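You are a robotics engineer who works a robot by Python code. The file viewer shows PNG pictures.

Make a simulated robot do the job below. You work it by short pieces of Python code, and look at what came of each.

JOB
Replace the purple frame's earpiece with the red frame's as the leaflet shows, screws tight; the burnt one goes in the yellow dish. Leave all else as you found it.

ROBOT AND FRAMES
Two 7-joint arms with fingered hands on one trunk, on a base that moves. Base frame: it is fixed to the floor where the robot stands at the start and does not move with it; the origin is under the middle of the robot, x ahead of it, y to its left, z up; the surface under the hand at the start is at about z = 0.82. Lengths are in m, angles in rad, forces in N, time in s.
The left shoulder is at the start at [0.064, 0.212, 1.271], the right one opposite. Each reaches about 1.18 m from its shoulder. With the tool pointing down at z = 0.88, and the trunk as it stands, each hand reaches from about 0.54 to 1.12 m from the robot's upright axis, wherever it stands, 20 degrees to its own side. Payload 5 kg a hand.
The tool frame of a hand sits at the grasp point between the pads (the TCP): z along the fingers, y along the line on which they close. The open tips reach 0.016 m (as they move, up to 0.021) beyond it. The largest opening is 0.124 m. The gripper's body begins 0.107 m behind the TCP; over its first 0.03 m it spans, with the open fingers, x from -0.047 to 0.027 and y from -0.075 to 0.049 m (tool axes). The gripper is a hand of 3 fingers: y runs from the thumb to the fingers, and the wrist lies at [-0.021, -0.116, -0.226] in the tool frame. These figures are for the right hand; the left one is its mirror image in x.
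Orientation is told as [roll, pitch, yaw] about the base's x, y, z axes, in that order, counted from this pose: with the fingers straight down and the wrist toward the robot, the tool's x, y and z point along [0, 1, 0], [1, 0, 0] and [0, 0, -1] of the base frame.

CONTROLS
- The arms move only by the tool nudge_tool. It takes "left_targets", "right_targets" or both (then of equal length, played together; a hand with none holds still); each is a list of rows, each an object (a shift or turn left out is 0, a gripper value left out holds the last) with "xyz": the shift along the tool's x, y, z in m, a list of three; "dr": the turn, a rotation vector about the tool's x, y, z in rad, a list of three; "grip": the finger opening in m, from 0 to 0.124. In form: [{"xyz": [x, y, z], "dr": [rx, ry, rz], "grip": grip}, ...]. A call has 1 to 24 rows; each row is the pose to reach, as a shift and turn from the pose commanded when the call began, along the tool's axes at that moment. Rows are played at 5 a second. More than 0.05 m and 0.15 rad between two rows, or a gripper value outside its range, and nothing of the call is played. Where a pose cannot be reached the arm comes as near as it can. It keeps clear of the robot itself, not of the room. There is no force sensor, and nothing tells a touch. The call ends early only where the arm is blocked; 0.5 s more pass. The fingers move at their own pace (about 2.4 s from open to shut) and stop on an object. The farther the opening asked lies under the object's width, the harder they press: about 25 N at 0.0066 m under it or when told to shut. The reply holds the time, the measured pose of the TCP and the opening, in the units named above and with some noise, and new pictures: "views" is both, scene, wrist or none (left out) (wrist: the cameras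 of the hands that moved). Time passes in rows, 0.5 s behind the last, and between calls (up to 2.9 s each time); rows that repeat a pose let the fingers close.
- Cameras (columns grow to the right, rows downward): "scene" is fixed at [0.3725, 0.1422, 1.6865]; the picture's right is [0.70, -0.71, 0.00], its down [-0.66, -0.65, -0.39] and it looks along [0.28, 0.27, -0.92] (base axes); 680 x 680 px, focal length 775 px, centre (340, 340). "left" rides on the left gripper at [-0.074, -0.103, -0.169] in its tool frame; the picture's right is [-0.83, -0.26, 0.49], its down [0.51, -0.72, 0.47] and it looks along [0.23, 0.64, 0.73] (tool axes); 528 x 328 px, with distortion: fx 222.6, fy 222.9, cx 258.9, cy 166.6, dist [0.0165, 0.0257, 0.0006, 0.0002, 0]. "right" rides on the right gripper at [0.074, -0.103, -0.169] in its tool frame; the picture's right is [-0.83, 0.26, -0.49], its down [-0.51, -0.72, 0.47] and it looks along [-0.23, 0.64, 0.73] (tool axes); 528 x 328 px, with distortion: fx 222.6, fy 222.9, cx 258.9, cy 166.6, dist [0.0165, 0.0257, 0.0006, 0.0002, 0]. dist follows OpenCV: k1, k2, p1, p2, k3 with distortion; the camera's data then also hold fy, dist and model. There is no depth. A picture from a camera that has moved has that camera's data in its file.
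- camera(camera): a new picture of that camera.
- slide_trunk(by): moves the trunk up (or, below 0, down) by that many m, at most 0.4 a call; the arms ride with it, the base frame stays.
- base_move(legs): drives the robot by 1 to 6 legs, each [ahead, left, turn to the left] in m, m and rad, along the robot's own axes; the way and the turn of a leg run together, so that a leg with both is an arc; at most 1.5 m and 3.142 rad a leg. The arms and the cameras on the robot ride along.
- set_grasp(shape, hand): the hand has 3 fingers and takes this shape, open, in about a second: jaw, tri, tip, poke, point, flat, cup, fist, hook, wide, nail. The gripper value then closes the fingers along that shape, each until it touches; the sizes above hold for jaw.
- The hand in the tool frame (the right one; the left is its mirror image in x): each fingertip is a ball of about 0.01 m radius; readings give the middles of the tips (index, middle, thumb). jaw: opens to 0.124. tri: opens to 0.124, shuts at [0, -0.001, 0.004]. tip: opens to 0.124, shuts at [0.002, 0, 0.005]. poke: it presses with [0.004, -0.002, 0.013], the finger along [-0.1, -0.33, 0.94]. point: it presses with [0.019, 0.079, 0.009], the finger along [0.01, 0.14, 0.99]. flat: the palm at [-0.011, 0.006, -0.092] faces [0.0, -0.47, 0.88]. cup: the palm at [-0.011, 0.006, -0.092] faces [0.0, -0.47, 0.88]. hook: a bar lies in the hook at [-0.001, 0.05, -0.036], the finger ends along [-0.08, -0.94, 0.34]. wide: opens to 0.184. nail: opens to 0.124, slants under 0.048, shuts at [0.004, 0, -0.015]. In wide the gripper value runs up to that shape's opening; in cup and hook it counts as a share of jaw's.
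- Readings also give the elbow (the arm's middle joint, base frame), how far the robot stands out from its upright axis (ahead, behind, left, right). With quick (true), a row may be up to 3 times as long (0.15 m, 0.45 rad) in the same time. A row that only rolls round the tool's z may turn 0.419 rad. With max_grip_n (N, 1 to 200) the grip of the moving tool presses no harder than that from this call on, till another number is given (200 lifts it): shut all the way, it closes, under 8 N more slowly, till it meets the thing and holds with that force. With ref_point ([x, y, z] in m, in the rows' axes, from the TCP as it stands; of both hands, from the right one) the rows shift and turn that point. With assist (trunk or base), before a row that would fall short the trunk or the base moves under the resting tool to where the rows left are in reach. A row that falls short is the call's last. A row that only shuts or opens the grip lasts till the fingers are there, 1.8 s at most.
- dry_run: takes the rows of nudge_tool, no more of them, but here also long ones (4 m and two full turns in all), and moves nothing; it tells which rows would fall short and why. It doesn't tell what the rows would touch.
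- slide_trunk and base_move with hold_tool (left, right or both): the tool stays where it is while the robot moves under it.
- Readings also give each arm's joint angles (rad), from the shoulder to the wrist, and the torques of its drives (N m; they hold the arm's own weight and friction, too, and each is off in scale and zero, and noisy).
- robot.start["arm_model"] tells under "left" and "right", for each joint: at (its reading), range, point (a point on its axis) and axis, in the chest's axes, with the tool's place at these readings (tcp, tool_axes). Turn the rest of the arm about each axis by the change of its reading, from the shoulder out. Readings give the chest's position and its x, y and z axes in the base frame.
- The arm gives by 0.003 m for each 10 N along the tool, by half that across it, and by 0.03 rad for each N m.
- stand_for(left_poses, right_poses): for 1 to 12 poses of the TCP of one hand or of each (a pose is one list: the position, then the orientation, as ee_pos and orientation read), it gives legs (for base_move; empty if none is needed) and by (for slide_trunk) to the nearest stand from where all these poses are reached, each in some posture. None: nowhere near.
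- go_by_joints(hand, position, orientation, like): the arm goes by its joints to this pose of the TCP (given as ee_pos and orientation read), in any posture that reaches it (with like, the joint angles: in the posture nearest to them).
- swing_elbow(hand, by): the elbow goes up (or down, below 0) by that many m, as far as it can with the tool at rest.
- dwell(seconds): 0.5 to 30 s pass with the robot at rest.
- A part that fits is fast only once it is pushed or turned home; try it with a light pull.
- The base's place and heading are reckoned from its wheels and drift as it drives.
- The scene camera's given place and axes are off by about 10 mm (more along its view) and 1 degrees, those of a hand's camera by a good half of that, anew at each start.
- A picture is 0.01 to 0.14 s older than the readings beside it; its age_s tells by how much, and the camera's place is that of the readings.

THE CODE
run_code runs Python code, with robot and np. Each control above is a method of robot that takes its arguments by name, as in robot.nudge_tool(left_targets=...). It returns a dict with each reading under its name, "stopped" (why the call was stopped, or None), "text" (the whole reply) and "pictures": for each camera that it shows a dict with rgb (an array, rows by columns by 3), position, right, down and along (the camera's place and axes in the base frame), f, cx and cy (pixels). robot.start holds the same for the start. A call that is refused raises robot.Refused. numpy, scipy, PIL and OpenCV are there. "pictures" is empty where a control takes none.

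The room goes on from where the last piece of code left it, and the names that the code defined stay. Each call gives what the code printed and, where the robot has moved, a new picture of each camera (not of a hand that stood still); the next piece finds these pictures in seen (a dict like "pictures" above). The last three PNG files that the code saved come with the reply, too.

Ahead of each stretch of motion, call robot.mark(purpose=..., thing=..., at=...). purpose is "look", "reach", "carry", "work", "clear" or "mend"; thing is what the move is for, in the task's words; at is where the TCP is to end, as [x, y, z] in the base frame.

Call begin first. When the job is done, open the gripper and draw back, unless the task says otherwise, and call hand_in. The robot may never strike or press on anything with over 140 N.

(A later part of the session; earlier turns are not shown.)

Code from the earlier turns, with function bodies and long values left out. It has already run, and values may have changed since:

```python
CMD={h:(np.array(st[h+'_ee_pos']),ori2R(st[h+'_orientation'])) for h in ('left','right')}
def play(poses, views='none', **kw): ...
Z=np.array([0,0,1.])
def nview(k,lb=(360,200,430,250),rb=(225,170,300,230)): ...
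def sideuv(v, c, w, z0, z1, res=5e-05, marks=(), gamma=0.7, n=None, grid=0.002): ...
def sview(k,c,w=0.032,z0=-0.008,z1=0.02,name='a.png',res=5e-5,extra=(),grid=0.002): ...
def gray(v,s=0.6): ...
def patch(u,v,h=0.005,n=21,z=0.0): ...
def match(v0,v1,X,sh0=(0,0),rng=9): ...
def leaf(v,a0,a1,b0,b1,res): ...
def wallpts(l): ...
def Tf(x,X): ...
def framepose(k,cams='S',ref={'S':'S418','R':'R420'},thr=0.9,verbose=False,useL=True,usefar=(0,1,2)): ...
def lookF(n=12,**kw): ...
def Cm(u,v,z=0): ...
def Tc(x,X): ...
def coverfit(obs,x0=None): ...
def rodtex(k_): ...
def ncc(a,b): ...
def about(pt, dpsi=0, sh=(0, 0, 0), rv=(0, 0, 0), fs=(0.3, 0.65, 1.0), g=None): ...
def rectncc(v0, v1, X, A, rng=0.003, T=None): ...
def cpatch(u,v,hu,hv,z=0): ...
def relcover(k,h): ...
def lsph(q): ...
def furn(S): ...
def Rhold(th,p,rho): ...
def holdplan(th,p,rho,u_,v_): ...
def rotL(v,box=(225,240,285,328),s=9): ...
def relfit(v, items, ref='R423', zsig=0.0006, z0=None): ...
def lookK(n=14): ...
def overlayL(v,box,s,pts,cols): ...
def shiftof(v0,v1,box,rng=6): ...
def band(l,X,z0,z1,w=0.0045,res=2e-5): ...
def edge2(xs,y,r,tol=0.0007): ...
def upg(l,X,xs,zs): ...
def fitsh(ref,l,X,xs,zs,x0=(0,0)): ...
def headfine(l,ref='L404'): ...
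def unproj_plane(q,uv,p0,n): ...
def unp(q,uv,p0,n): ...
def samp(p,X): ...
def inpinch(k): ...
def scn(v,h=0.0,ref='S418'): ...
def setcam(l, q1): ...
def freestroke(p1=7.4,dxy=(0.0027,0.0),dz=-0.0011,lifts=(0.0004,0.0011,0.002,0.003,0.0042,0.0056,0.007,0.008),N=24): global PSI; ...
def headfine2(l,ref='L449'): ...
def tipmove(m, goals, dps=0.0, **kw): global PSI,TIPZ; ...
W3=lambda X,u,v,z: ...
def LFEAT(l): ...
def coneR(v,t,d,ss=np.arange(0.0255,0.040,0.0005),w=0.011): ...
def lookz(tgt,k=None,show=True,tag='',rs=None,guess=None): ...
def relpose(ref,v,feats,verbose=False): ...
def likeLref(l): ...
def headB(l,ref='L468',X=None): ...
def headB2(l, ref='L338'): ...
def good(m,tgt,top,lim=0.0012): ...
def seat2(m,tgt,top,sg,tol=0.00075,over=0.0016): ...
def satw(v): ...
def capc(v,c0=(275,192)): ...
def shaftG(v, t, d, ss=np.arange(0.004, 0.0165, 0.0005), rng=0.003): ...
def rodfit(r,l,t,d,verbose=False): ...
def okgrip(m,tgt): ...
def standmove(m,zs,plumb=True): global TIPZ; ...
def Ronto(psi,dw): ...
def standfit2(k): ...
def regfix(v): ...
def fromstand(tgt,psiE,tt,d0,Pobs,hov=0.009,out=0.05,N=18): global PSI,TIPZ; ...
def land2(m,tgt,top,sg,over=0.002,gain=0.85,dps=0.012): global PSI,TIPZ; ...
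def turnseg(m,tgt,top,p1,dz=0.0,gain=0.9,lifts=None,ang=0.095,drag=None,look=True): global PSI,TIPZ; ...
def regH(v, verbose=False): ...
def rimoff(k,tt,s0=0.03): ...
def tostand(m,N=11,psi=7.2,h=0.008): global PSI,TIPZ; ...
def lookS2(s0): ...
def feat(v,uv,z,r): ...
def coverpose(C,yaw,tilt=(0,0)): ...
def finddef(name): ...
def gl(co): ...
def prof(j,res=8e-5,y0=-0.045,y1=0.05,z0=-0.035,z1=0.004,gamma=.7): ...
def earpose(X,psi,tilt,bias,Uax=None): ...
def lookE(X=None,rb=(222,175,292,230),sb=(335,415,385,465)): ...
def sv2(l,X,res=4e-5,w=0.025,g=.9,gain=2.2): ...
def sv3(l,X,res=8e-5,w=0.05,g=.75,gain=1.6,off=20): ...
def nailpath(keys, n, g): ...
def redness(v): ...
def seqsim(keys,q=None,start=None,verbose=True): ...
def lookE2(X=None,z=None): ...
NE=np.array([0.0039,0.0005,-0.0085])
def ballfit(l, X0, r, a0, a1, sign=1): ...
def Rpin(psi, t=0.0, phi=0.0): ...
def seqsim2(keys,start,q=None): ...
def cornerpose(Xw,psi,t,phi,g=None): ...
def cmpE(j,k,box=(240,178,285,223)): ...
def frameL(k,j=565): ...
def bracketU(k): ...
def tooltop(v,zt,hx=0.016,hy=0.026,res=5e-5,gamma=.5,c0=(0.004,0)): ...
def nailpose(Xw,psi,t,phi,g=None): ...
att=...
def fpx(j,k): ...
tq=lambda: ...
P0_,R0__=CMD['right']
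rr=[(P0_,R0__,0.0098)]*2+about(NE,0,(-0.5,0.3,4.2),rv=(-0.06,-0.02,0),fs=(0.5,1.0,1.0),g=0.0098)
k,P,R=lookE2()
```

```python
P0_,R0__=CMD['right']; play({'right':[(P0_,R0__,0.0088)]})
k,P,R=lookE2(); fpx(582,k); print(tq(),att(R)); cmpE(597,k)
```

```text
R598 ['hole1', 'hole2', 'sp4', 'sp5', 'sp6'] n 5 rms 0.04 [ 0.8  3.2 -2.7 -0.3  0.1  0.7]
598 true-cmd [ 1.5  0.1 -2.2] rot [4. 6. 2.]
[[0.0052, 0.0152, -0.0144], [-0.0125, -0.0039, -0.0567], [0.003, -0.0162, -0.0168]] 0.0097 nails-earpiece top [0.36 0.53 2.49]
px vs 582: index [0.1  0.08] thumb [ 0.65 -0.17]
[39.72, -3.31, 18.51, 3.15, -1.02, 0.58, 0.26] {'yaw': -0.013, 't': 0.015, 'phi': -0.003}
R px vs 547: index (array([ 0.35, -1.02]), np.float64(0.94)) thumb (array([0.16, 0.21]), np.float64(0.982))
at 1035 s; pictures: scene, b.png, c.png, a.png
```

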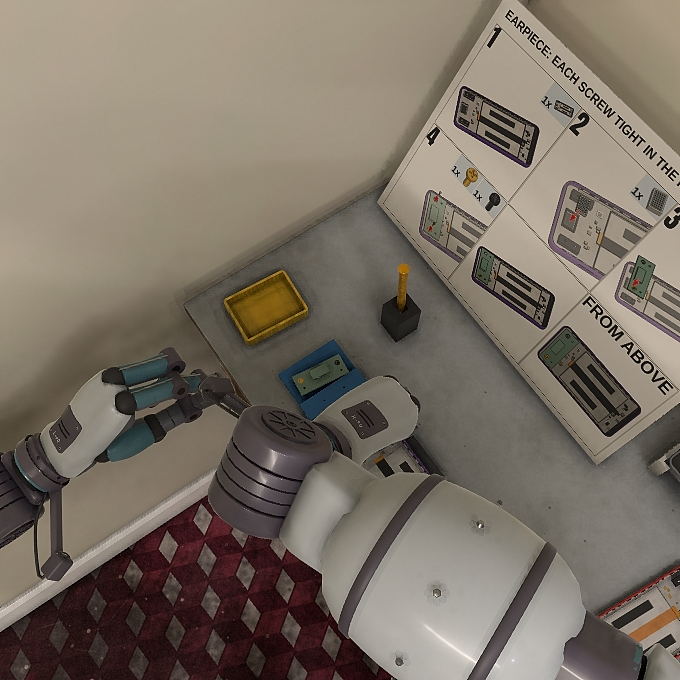

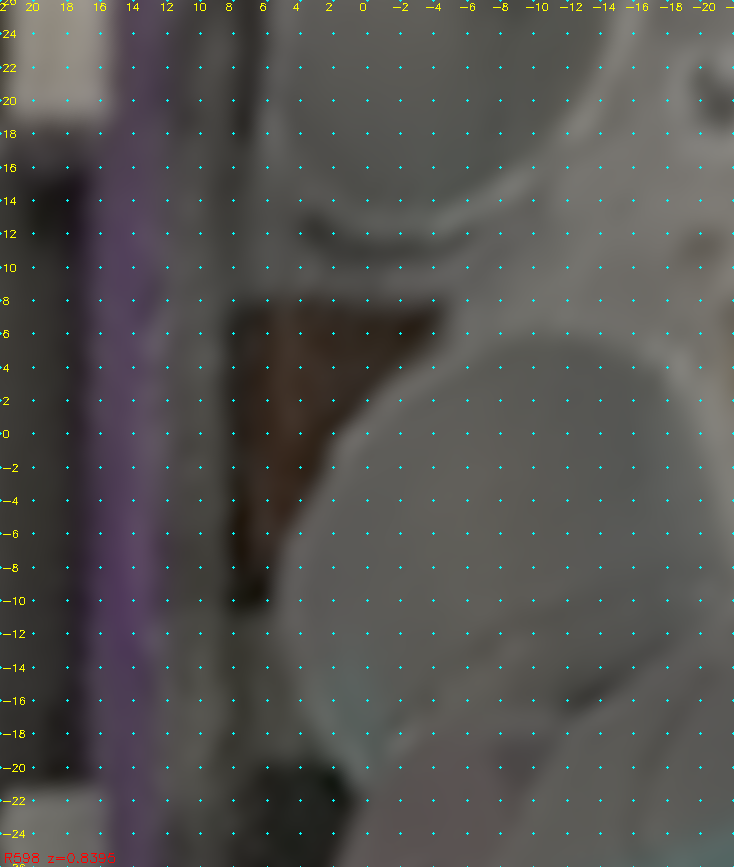

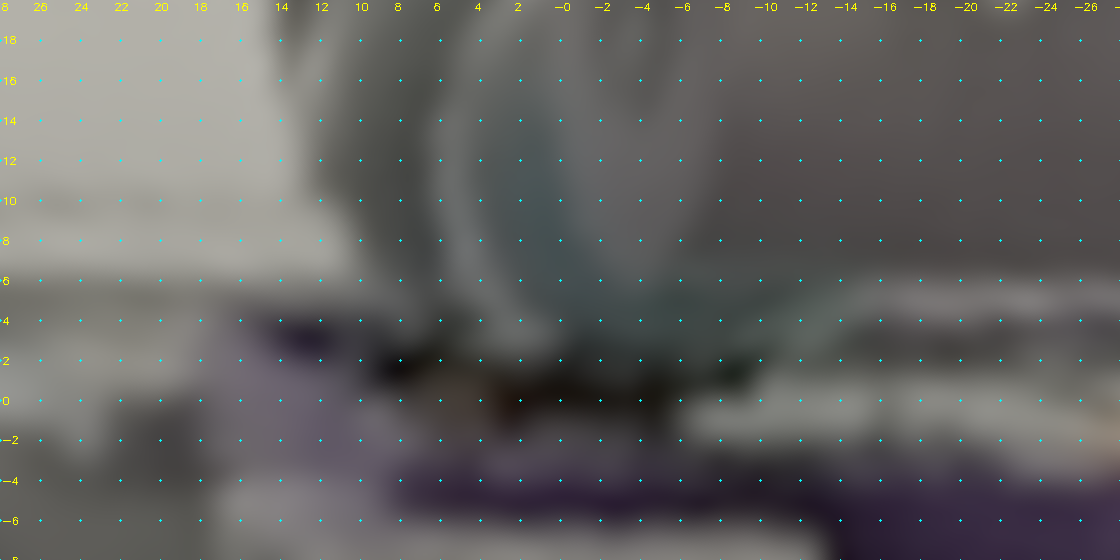

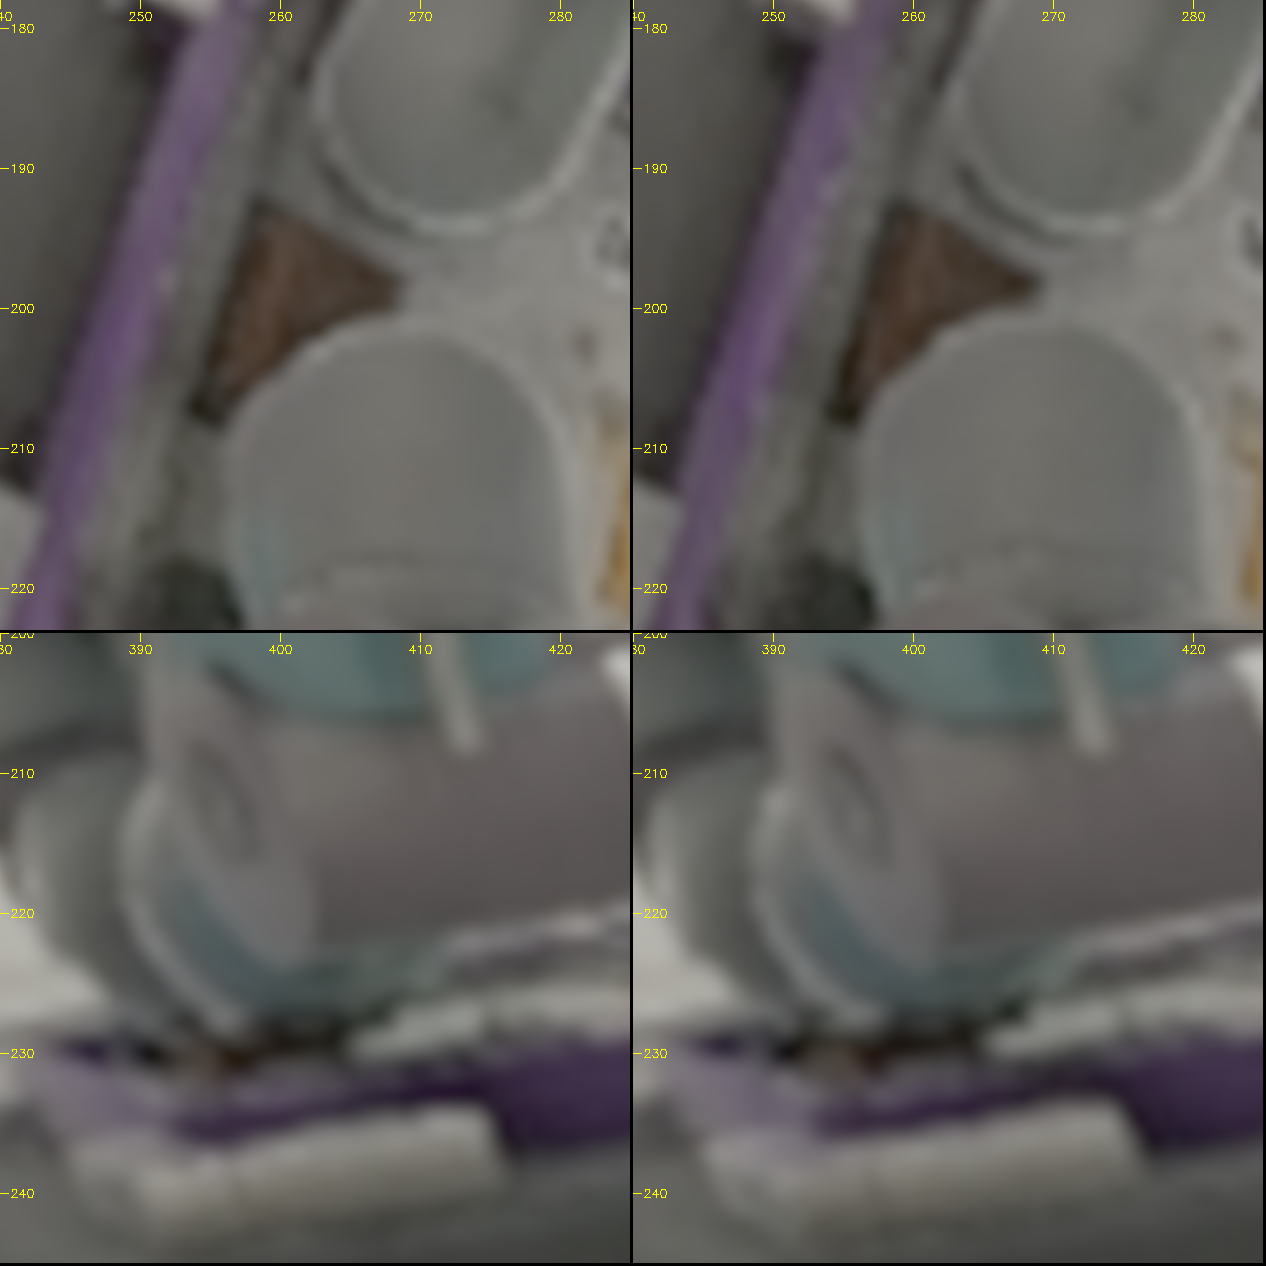

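```python
robot.mark(purpose='reach',thing='burnt earpiece',at=[round(float(x),4) for x in CMD['right'][0]-0.006*Z])
play({'right':about(NE,0,(-0.5,0.2,-2.0),fs=(1.0,))+about(NE,0,(-0.7,0.3,-6.0),fs=(0.75,1.0,))})
k,P,R=lookE2(); fpx(598,k); print(tq(),att(R)); cmpE(598,k); print(bracketU(k))
```

```text
R599 ['hole1', 'hole2', 'sp1', 'sp4', 'sp5', 'sp6', 'pinb'] n 7 rms 0.09 [ 0.9  2.9 -3.4  0.2 -0.   0.7]
599 true-cmd [ 1.5  0.3 -0.1] rot [6. 5. 2.]
[[0.0052, 0.0152, -0.0144], [-0.0125, -0.0039, -0.0567], [0.0021, -0.0147, -0.0166]] 0.0103 nails-earpiece top [-0.38  0.94 -1.4 ]
px vs 598: index [0.03 0.02] thumb [ 0.57 -0.34]
[35.09, -3.04, 14.8, 2.88, -0.29, 0.21, 0.23] {'yaw': -0.014, 't': 0.016, 'phi': -0.005}
R px vs 547: index (array([ 0.25, -0.76]), np.float64(0.959)) thumb (array([ 0.74, -0.18]), np.float64(0.973))
-21.70291571671398
at 1036 s; pictures: scene, right, b.png, c.png, a.png
```

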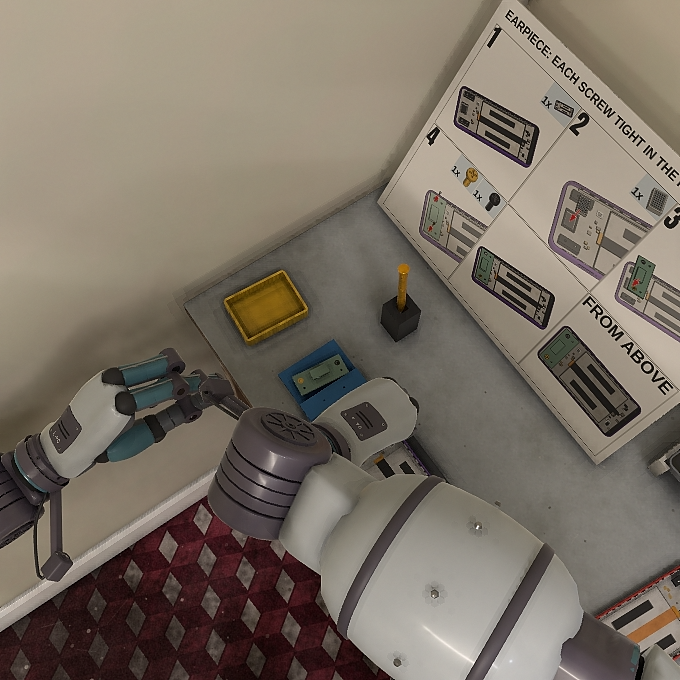

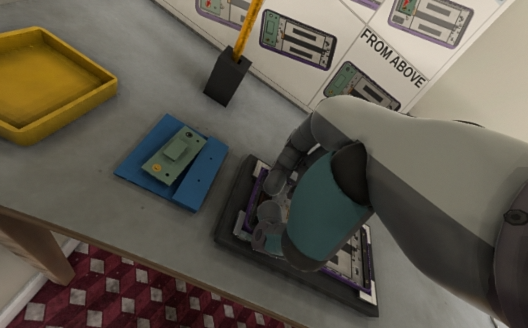

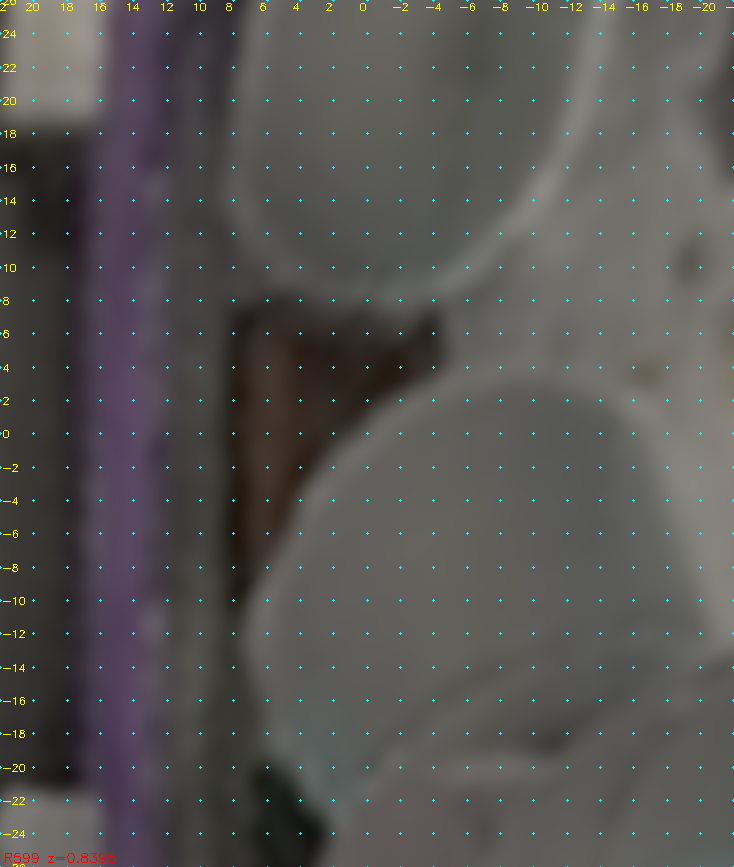

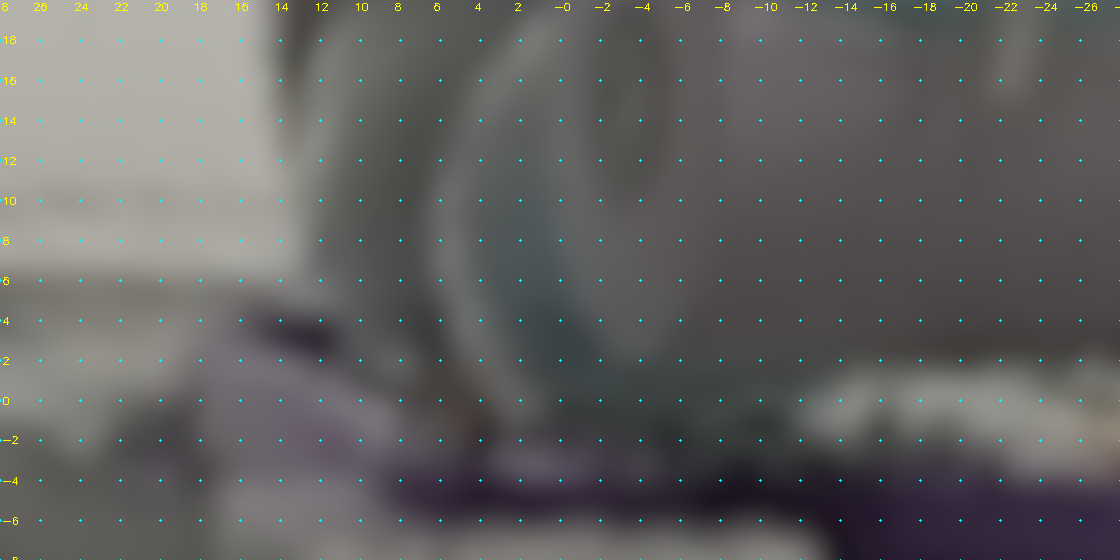

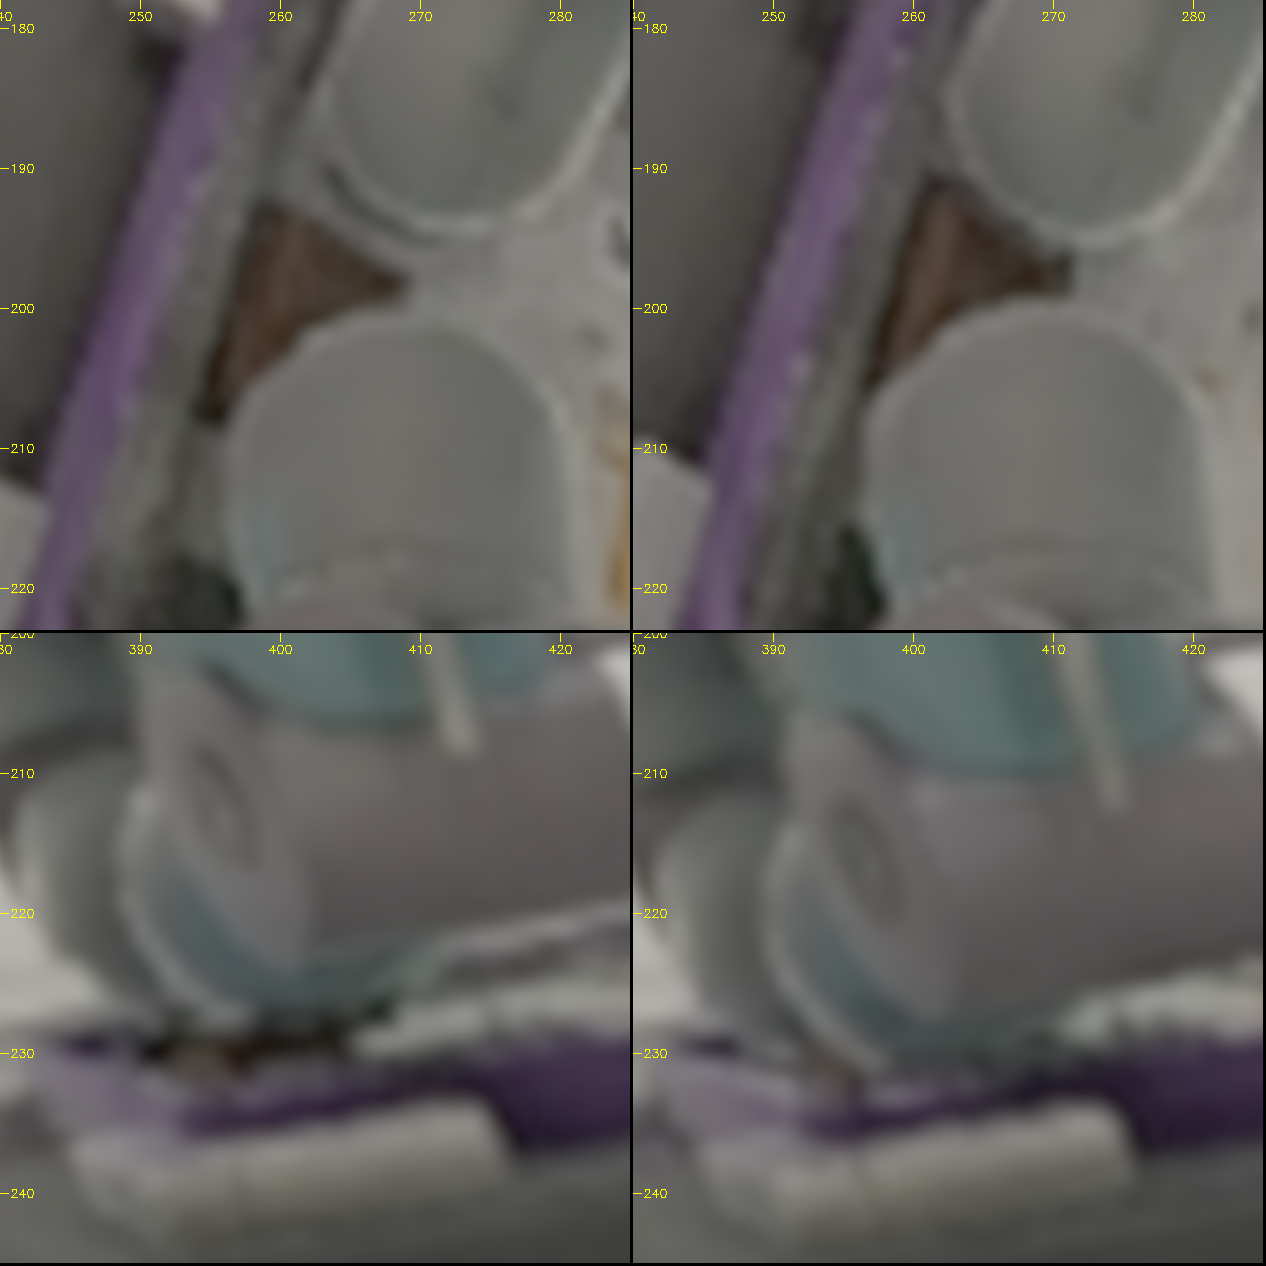

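```python
play({'right':about(NE,0,(0.2,0,-1.0),rv=(0,0.015,0),fs=(0.5,1.0,))})
k,P,R=lookE2(); fpx(598,k); print(tq(),att(R)); cmpE(599,k); print(bracketU(k))
```

```text
R600 ['hole1', 'hole2', 'sp1', 'sp4', 'sp6'] n 5 rms 0.07 [ 1.   2.8 -3.1  0.2  0.1  0.2]
600 true-cmd [1.3 0.2 1. ] rot [-0. -3.  3.]
[[0.0052, 0.0152, -0.0144], [-0.0125, -0.0039, -0.0567], [0.0031, -0.0151, -0.0177]] 0.0095 nails-earpiece top [-0.42  0.88 -1.28]
px vs 598: index [0.04 0.02] thumb [ 0.27 -0.32]
[33.71, -4.31, 15.34, 1.74, -0.36, -0.44, 0.46] {'yaw': -0.013, 't': 0.009, 'phi': 0.0}
R px vs 547: index (array([ 0.27, -0.82]), np.float64(0.96)) thumb (array([ 0.42, -0.11]), np.float64(0.979))
-21.669046584316607
at 1036 s; pictures: scene, b.png, c.png, a.png
```

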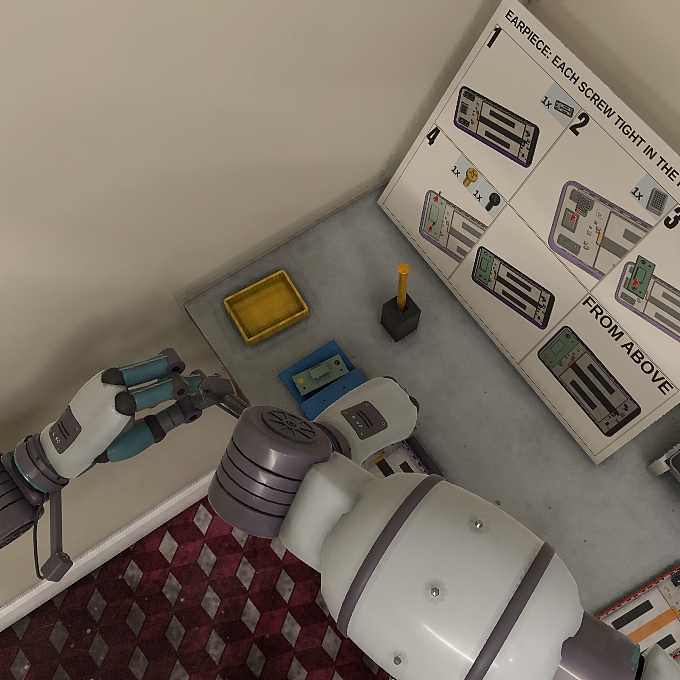

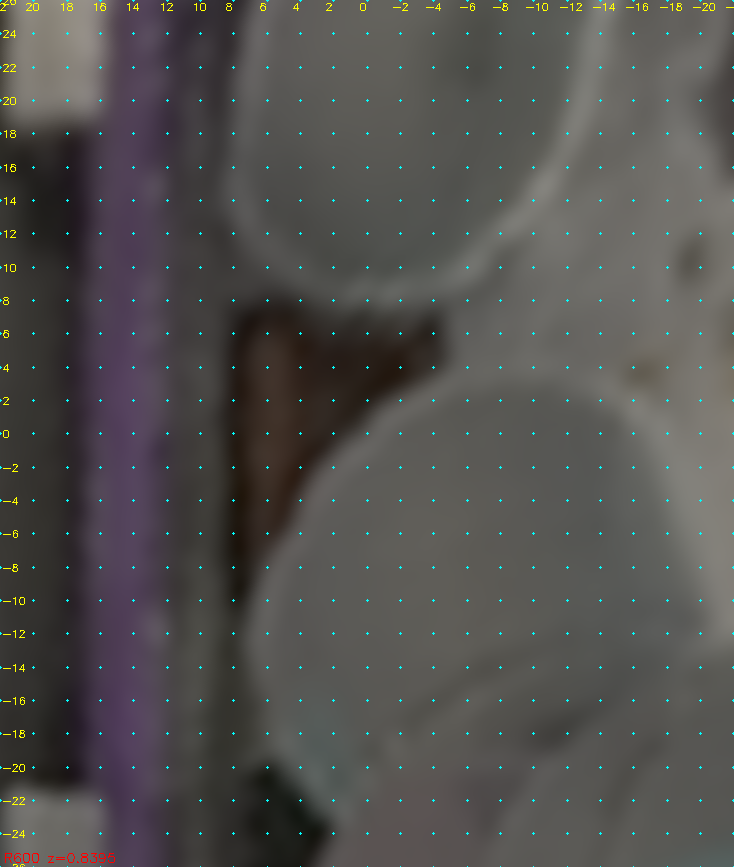

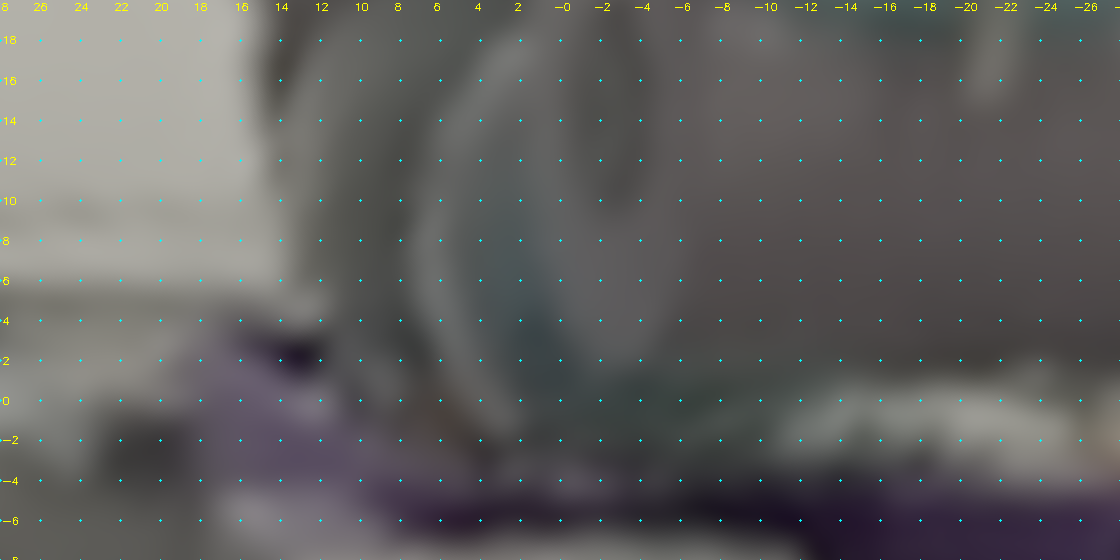

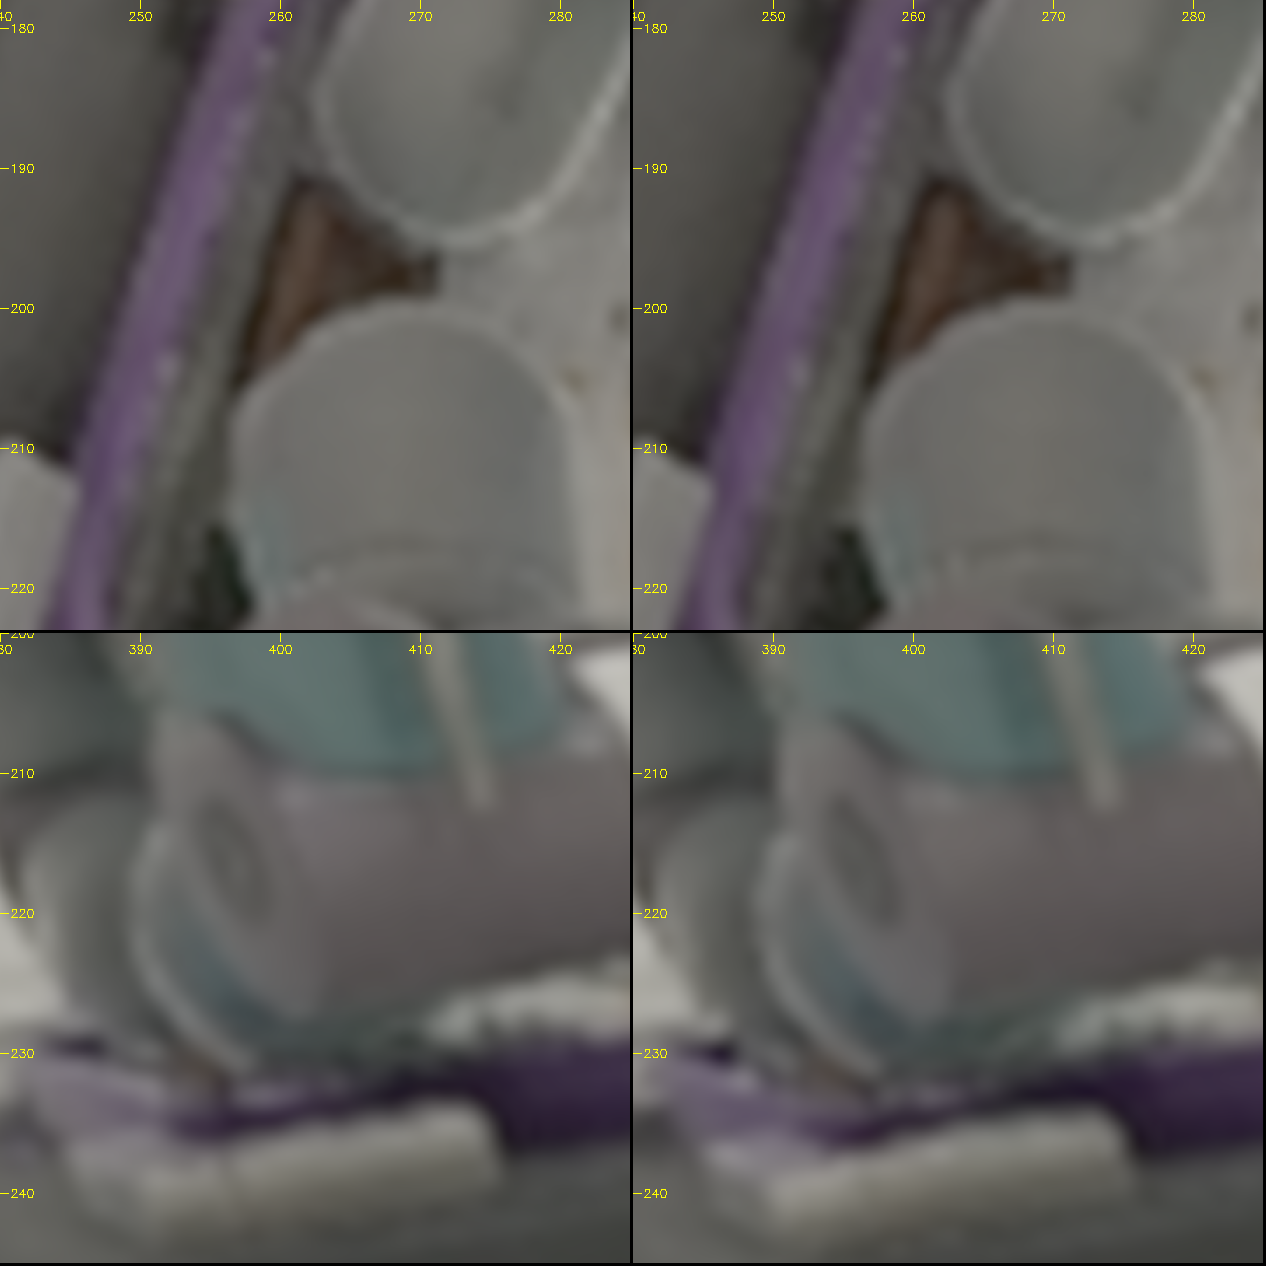

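```python
robot.mark(purpose='work',thing='burnt earpiece',at=[round(float(x),4) for x in CMD['right'][0]])
P0_,R0__=CMD['right']; play({'right':[(P0_,R0__,0.0)]+about(NE,0,(0,0,2.2),fs=(0.5,1.0,1.0),g=0.0)},max_grip_n=3)
k,P,R=lookE2(); fpx(598,k); fpx(600,k); print(tq(),att(R)); cmpE(600,k); print(bracketU(k))
```

```text
R601 ['hole1', 'hole2', 'sp1', 'sp4', 'sp5', 'sp6'] n 6 rms 0.08 [ 1.1  2.9 -2.3 -0.4 -0.3  2.1]
601 true-cmd [ 1.8  0.4 -1.4] rot [ 3. -0.  4.]
[[0.0046, 0.0137, -0.0153], [-0.0129, -0.0037, -0.0628], [0.0022, -0.0163, -0.0173]] 0.01 nails-earpiece top [-0.    1.16 -1.49]
px vs 598: index [ 0.19 -0.07] thumb [ 0.65 -0.05]
px vs 600: index [ 0.1  -0.04] thumb [0.33 0.27]
[37.03, -5.2, 17.52, 3.23, -0.99, -0.12, 0.2] {'yaw': -0.011, 't': 0.006, 'phi': -0.003}
R px vs 547: index (array([ 0.3 , -0.68]), np.float64(0.957)) thumb (array([0.84, 0.11]), np.float64(0.982))
-21.44926773183592
at 1037 s; pictures: scene, b.png, c.png, a.png
```

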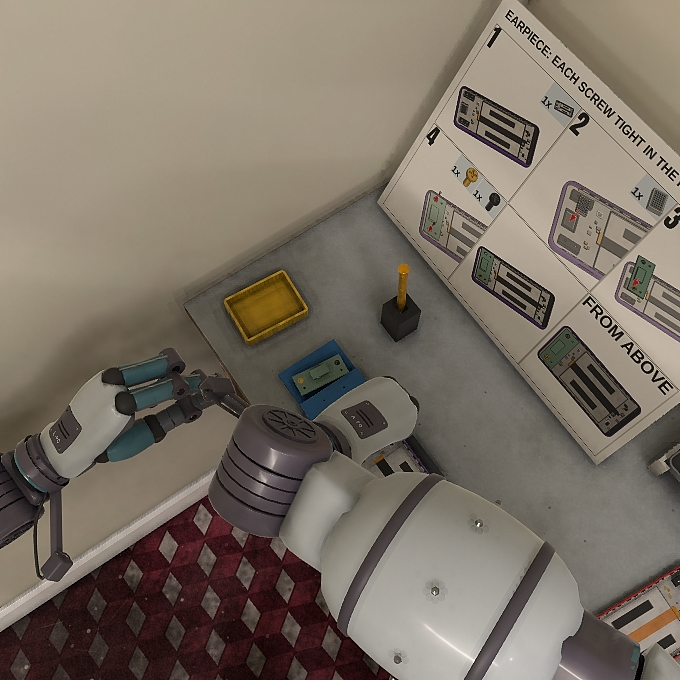

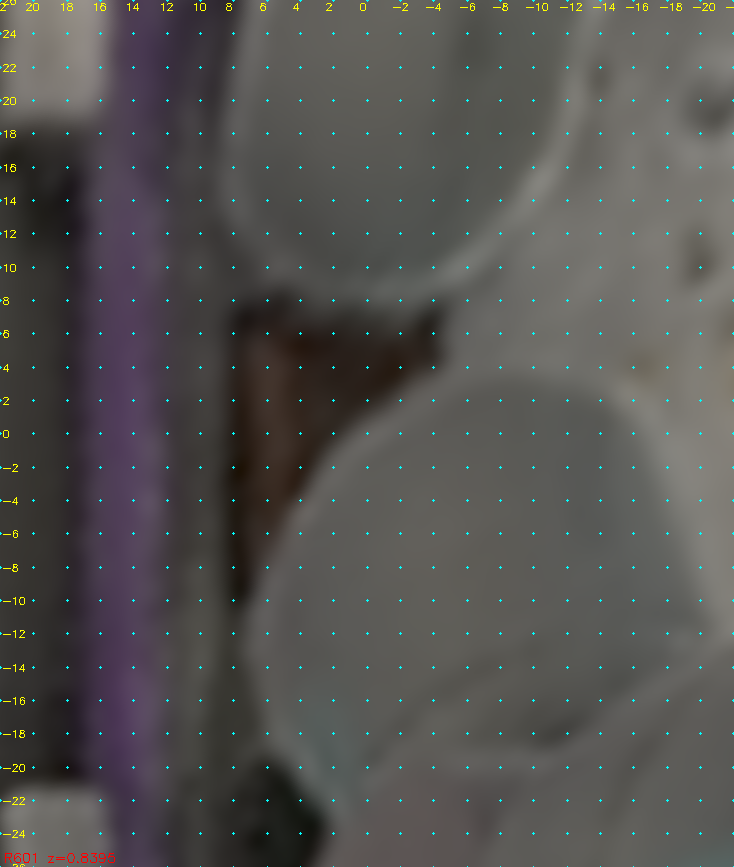

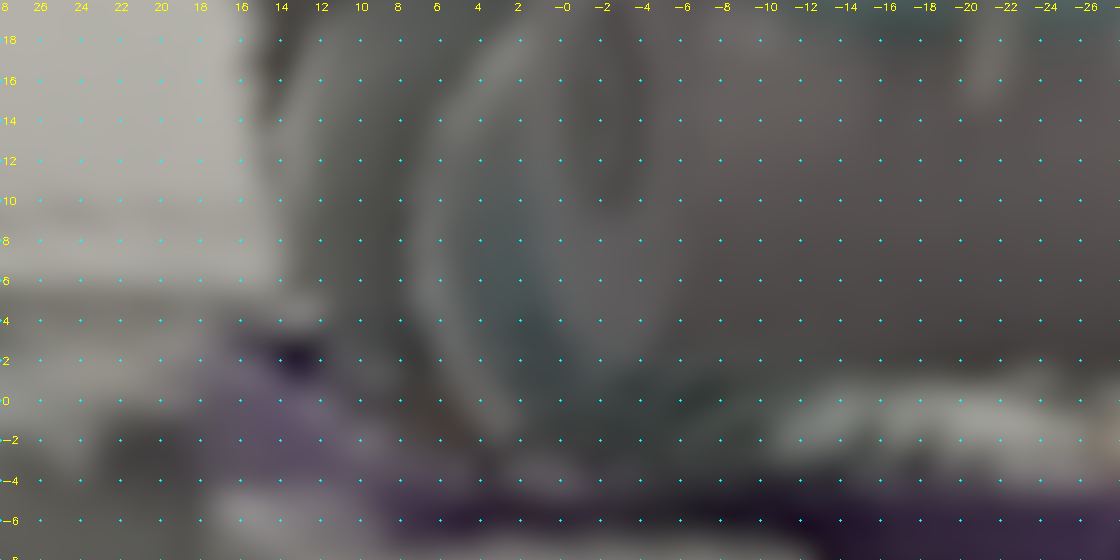

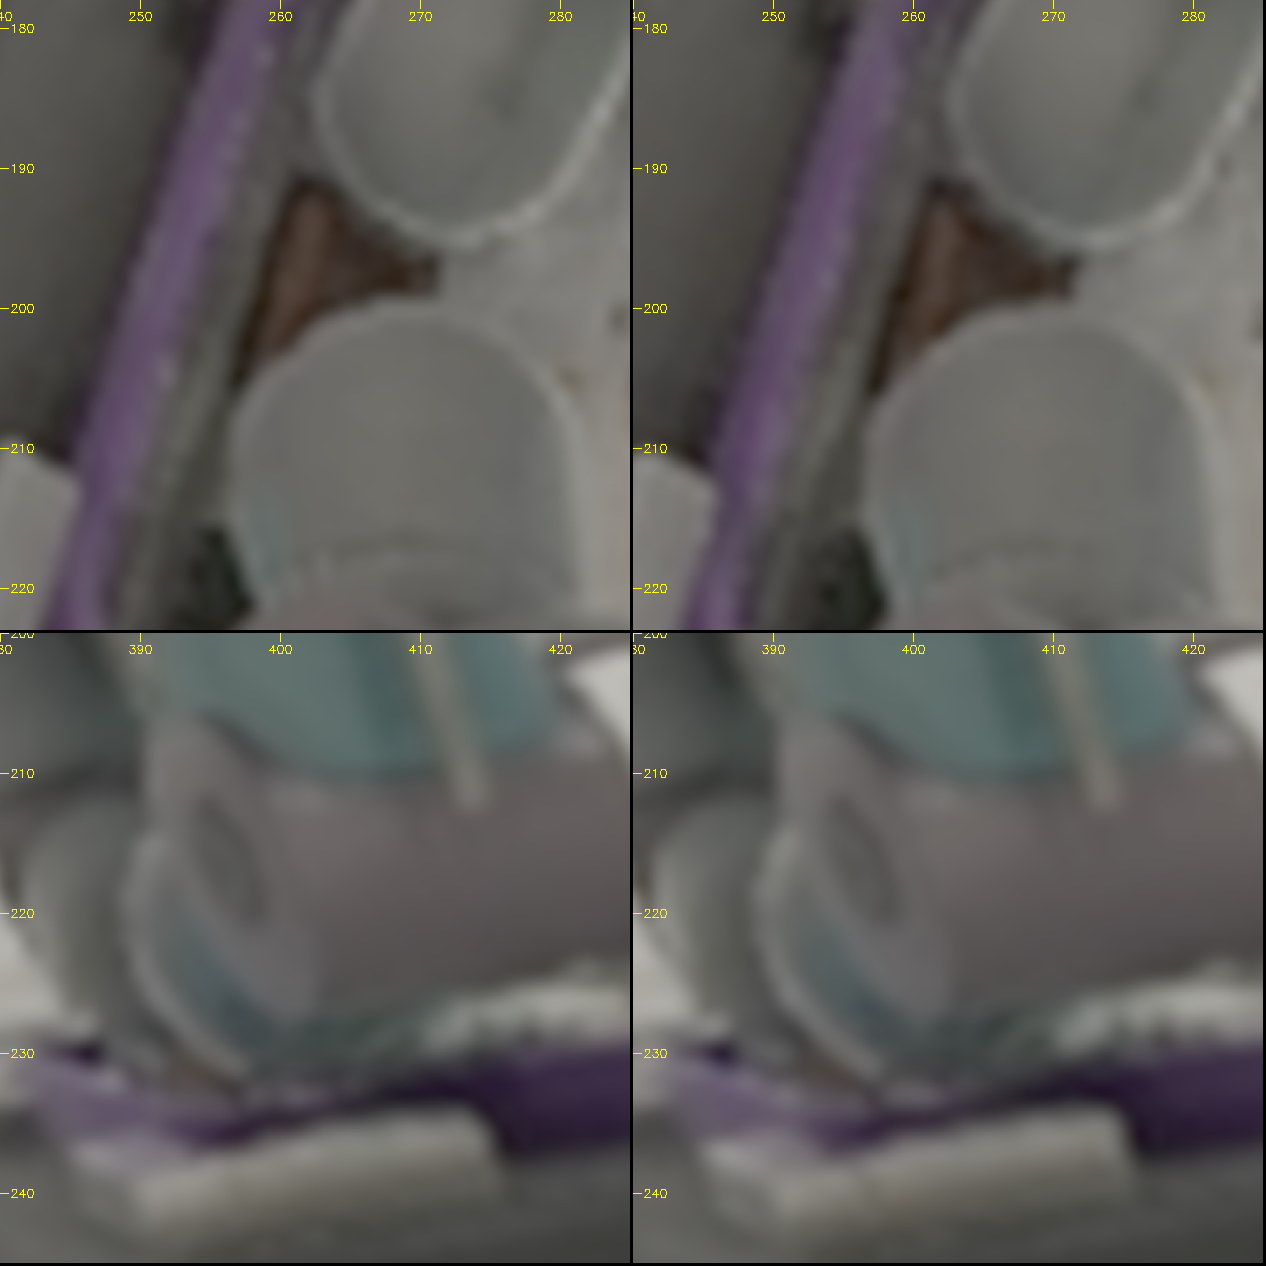

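```python
play({'right':about(NE,0,(0,0,1.6),fs=(0.5,1.0,1.0),g=0.0)},max_grip_n=3)
k,P,R=lookE2(); fpx(598,k); fpx(601,k); print(tq(),att(R)); cmpE(601,k); print(bracketU(k)); frameL(k,598)
```

```text
R602 ['hole1', 'hole2', 'sp1', 'sp4', 'sp5', 'sp6'] n 6 rms 0.07 [ 1.1  3.  -2.8  0.1  0.   1.2]
602 true-cmd [ 1.9  0.4 -2.8] rot [ 4. -0.  4.]
[[0.0046, 0.0137, -0.0153], [-0.0129, -0.0037, -0.0628], [0.0028, -0.0149, -0.0167]] 0.0099 nails-earpiece top [ 0.11  1.11 -1.24]
px vs 598: index [ 0.17 -0.12] thumb [0.29 0.02]
px vs 601: index [ 0.02 -0.11] thumb [-0.29  0.12]
[38.56, -4.42, 16.96, 2.96, -0.8, 0.17, 0.34] {'yaw': -0.012, 't': 0.006, 'phi': -0.004}
R px vs 547: index (array([ 0.29, -0.72]), np.float64(0.972)) thumb (array([0.46, 0.24]), np.float64(0.98))
-21.58814245983723
L: bracket [-0.05  0.28] near wall [0.09 0.12] far corner [-0.18  0.36] far wall [0.81 0.08]
at 1038 s; pictures: scene, b.png, c.png, a.png
```

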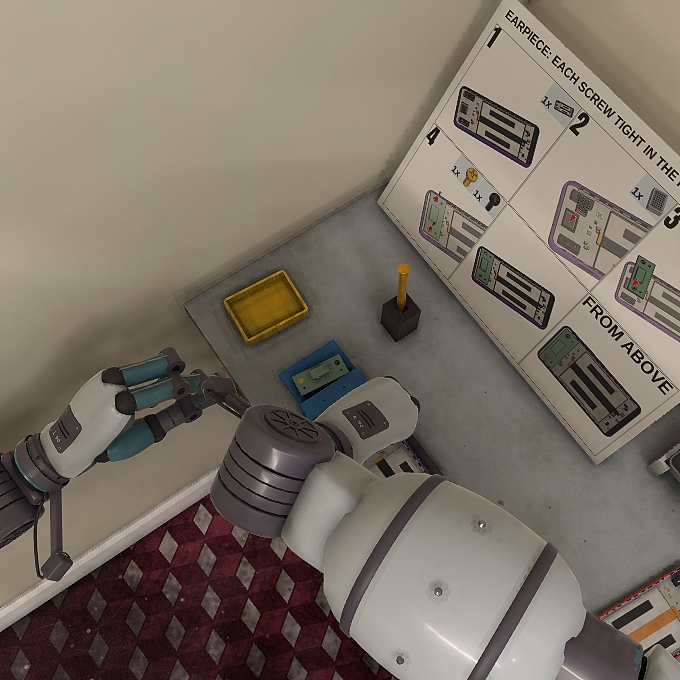

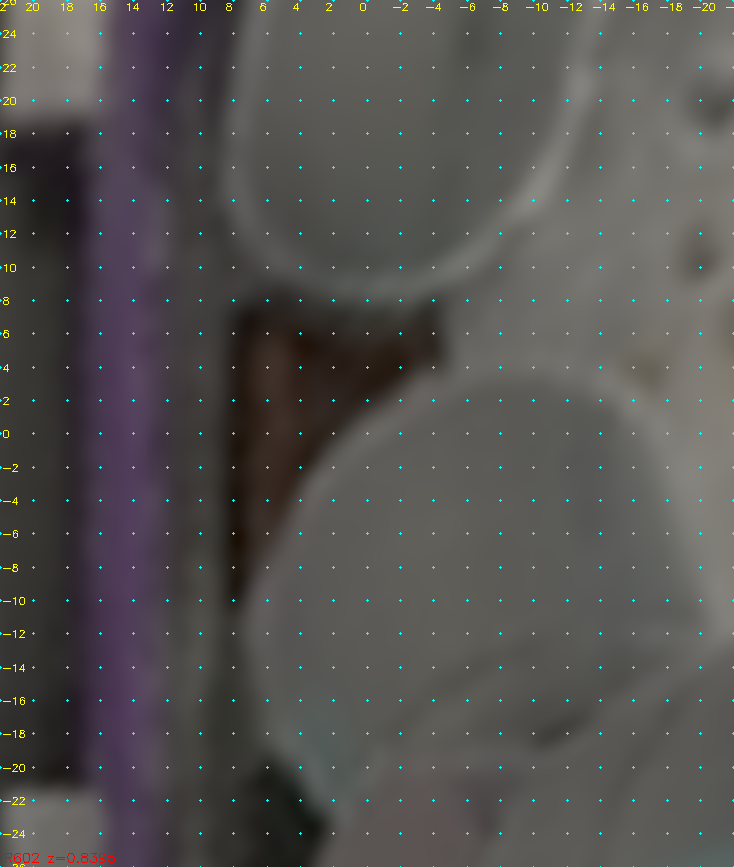

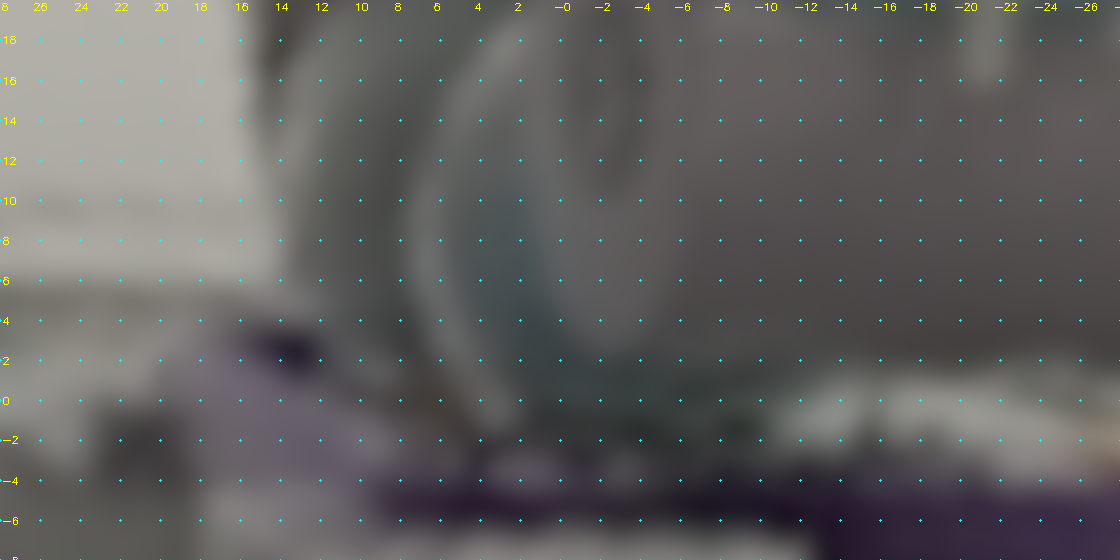

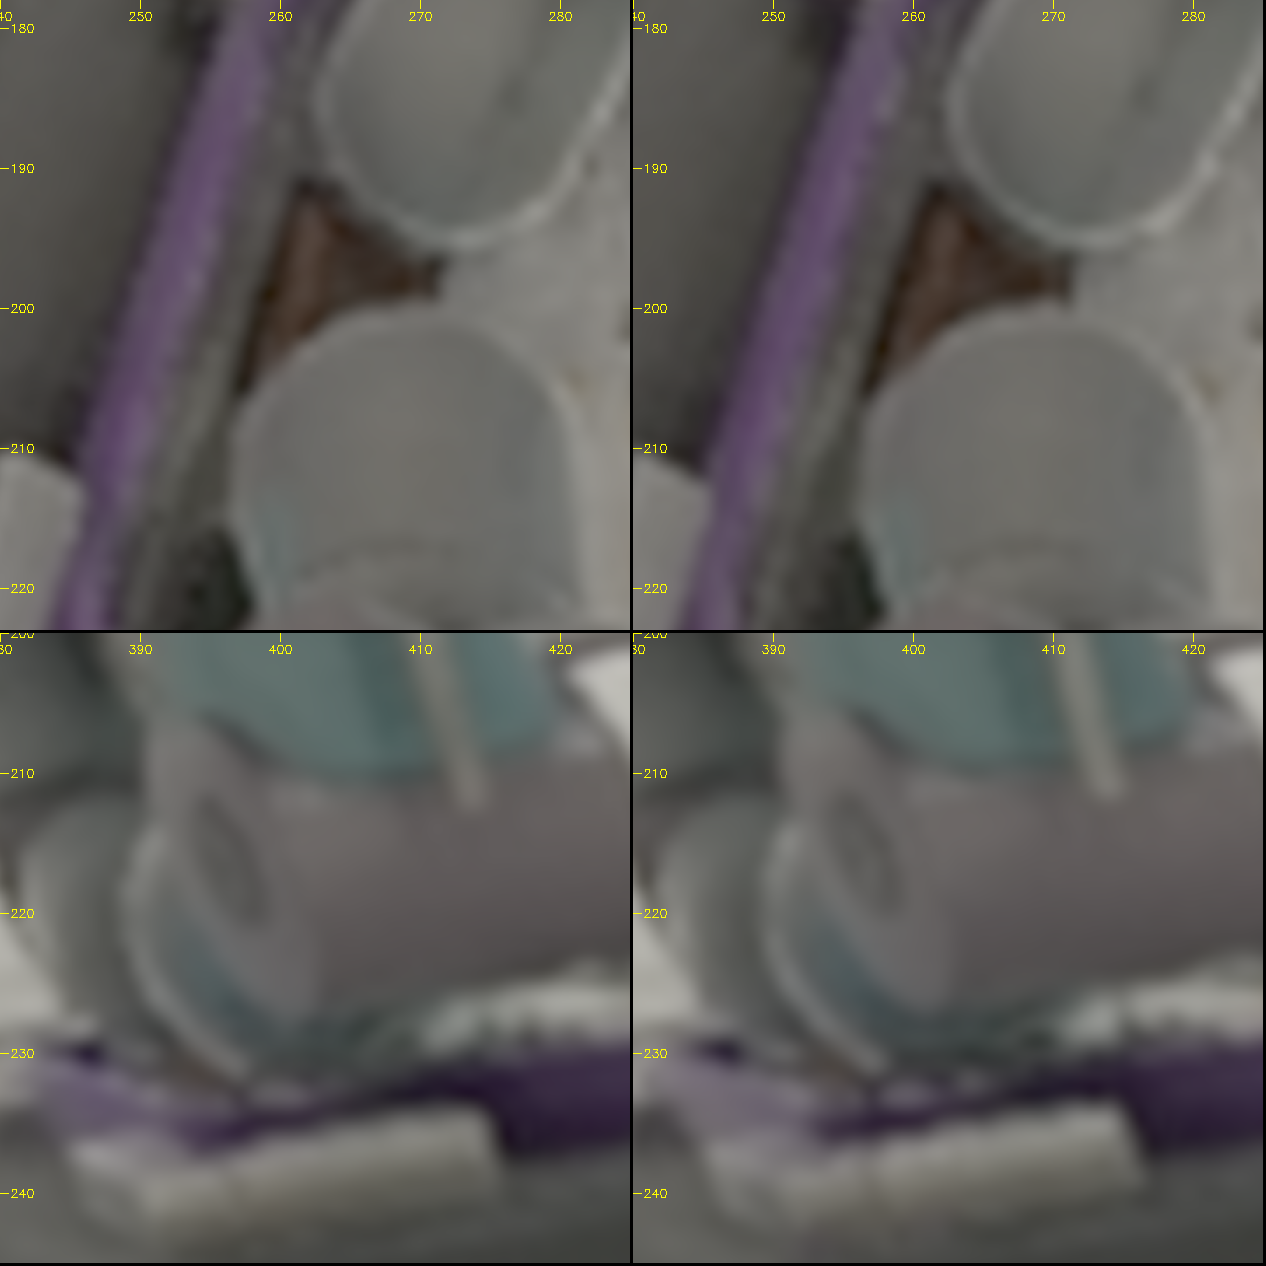

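```python
robot.mark(purpose='carry',thing='burnt earpiece',at=[round(float(x),4) for x in CMD['right'][0]+0.0015*Z])
play({'right':about(NE,0,(0,0,1.5),fs=(0.5,1.0,1.0),g=0.0)},max_grip_n=3)
k,P,R=lookE2(); fpx(598,k); fpx(602,k); print(tq(),att(R)); cmpE(602,k); print(bracketU(k)); frameL(k,598)
```

```text
R603 ['hole1', 'hole2', 'sp4', 'sp5', 'sp6'] n 5 rms 0.08 [ 1.4  2.2 -2.7 -0.2 -0.1  1. ]
603 true-cmd [ 1.9  0.4 -2.9] rot [5. 1. 3.]
[[0.0052, 0.0139, -0.014], [-0.0129, -0.0037, -0.0639], [0.0028, -0.0149, -0.0167]] 0.0097 nails-earpiece top [0.14 1.15 0.14]
px vs 598: index [ 0.23 -0.05] thumb [-0.1  -0.15]
px vs 602: index [0.07 0.01] thumb [-0.38 -0.15]
[39.26, -5.37, 18.35, 2.89, -0.97, 0.77, 0.31] {'yaw': -0.013, 't': 0.004, 'phi': -0.004}
R px vs 547: index (array([ 0.35, -0.66]), np.float64(0.976)) thumb (array([0.16, 0.05]), np.float64(0.978))
-21.589711368461103
L: bracket [0.14 0.2 ] near wall [0.04 0.15] far corner [0.07 0.24] far wall [0.73 0.06]
at 1039 s; pictures: scene, b.png, c.png, a.png
```

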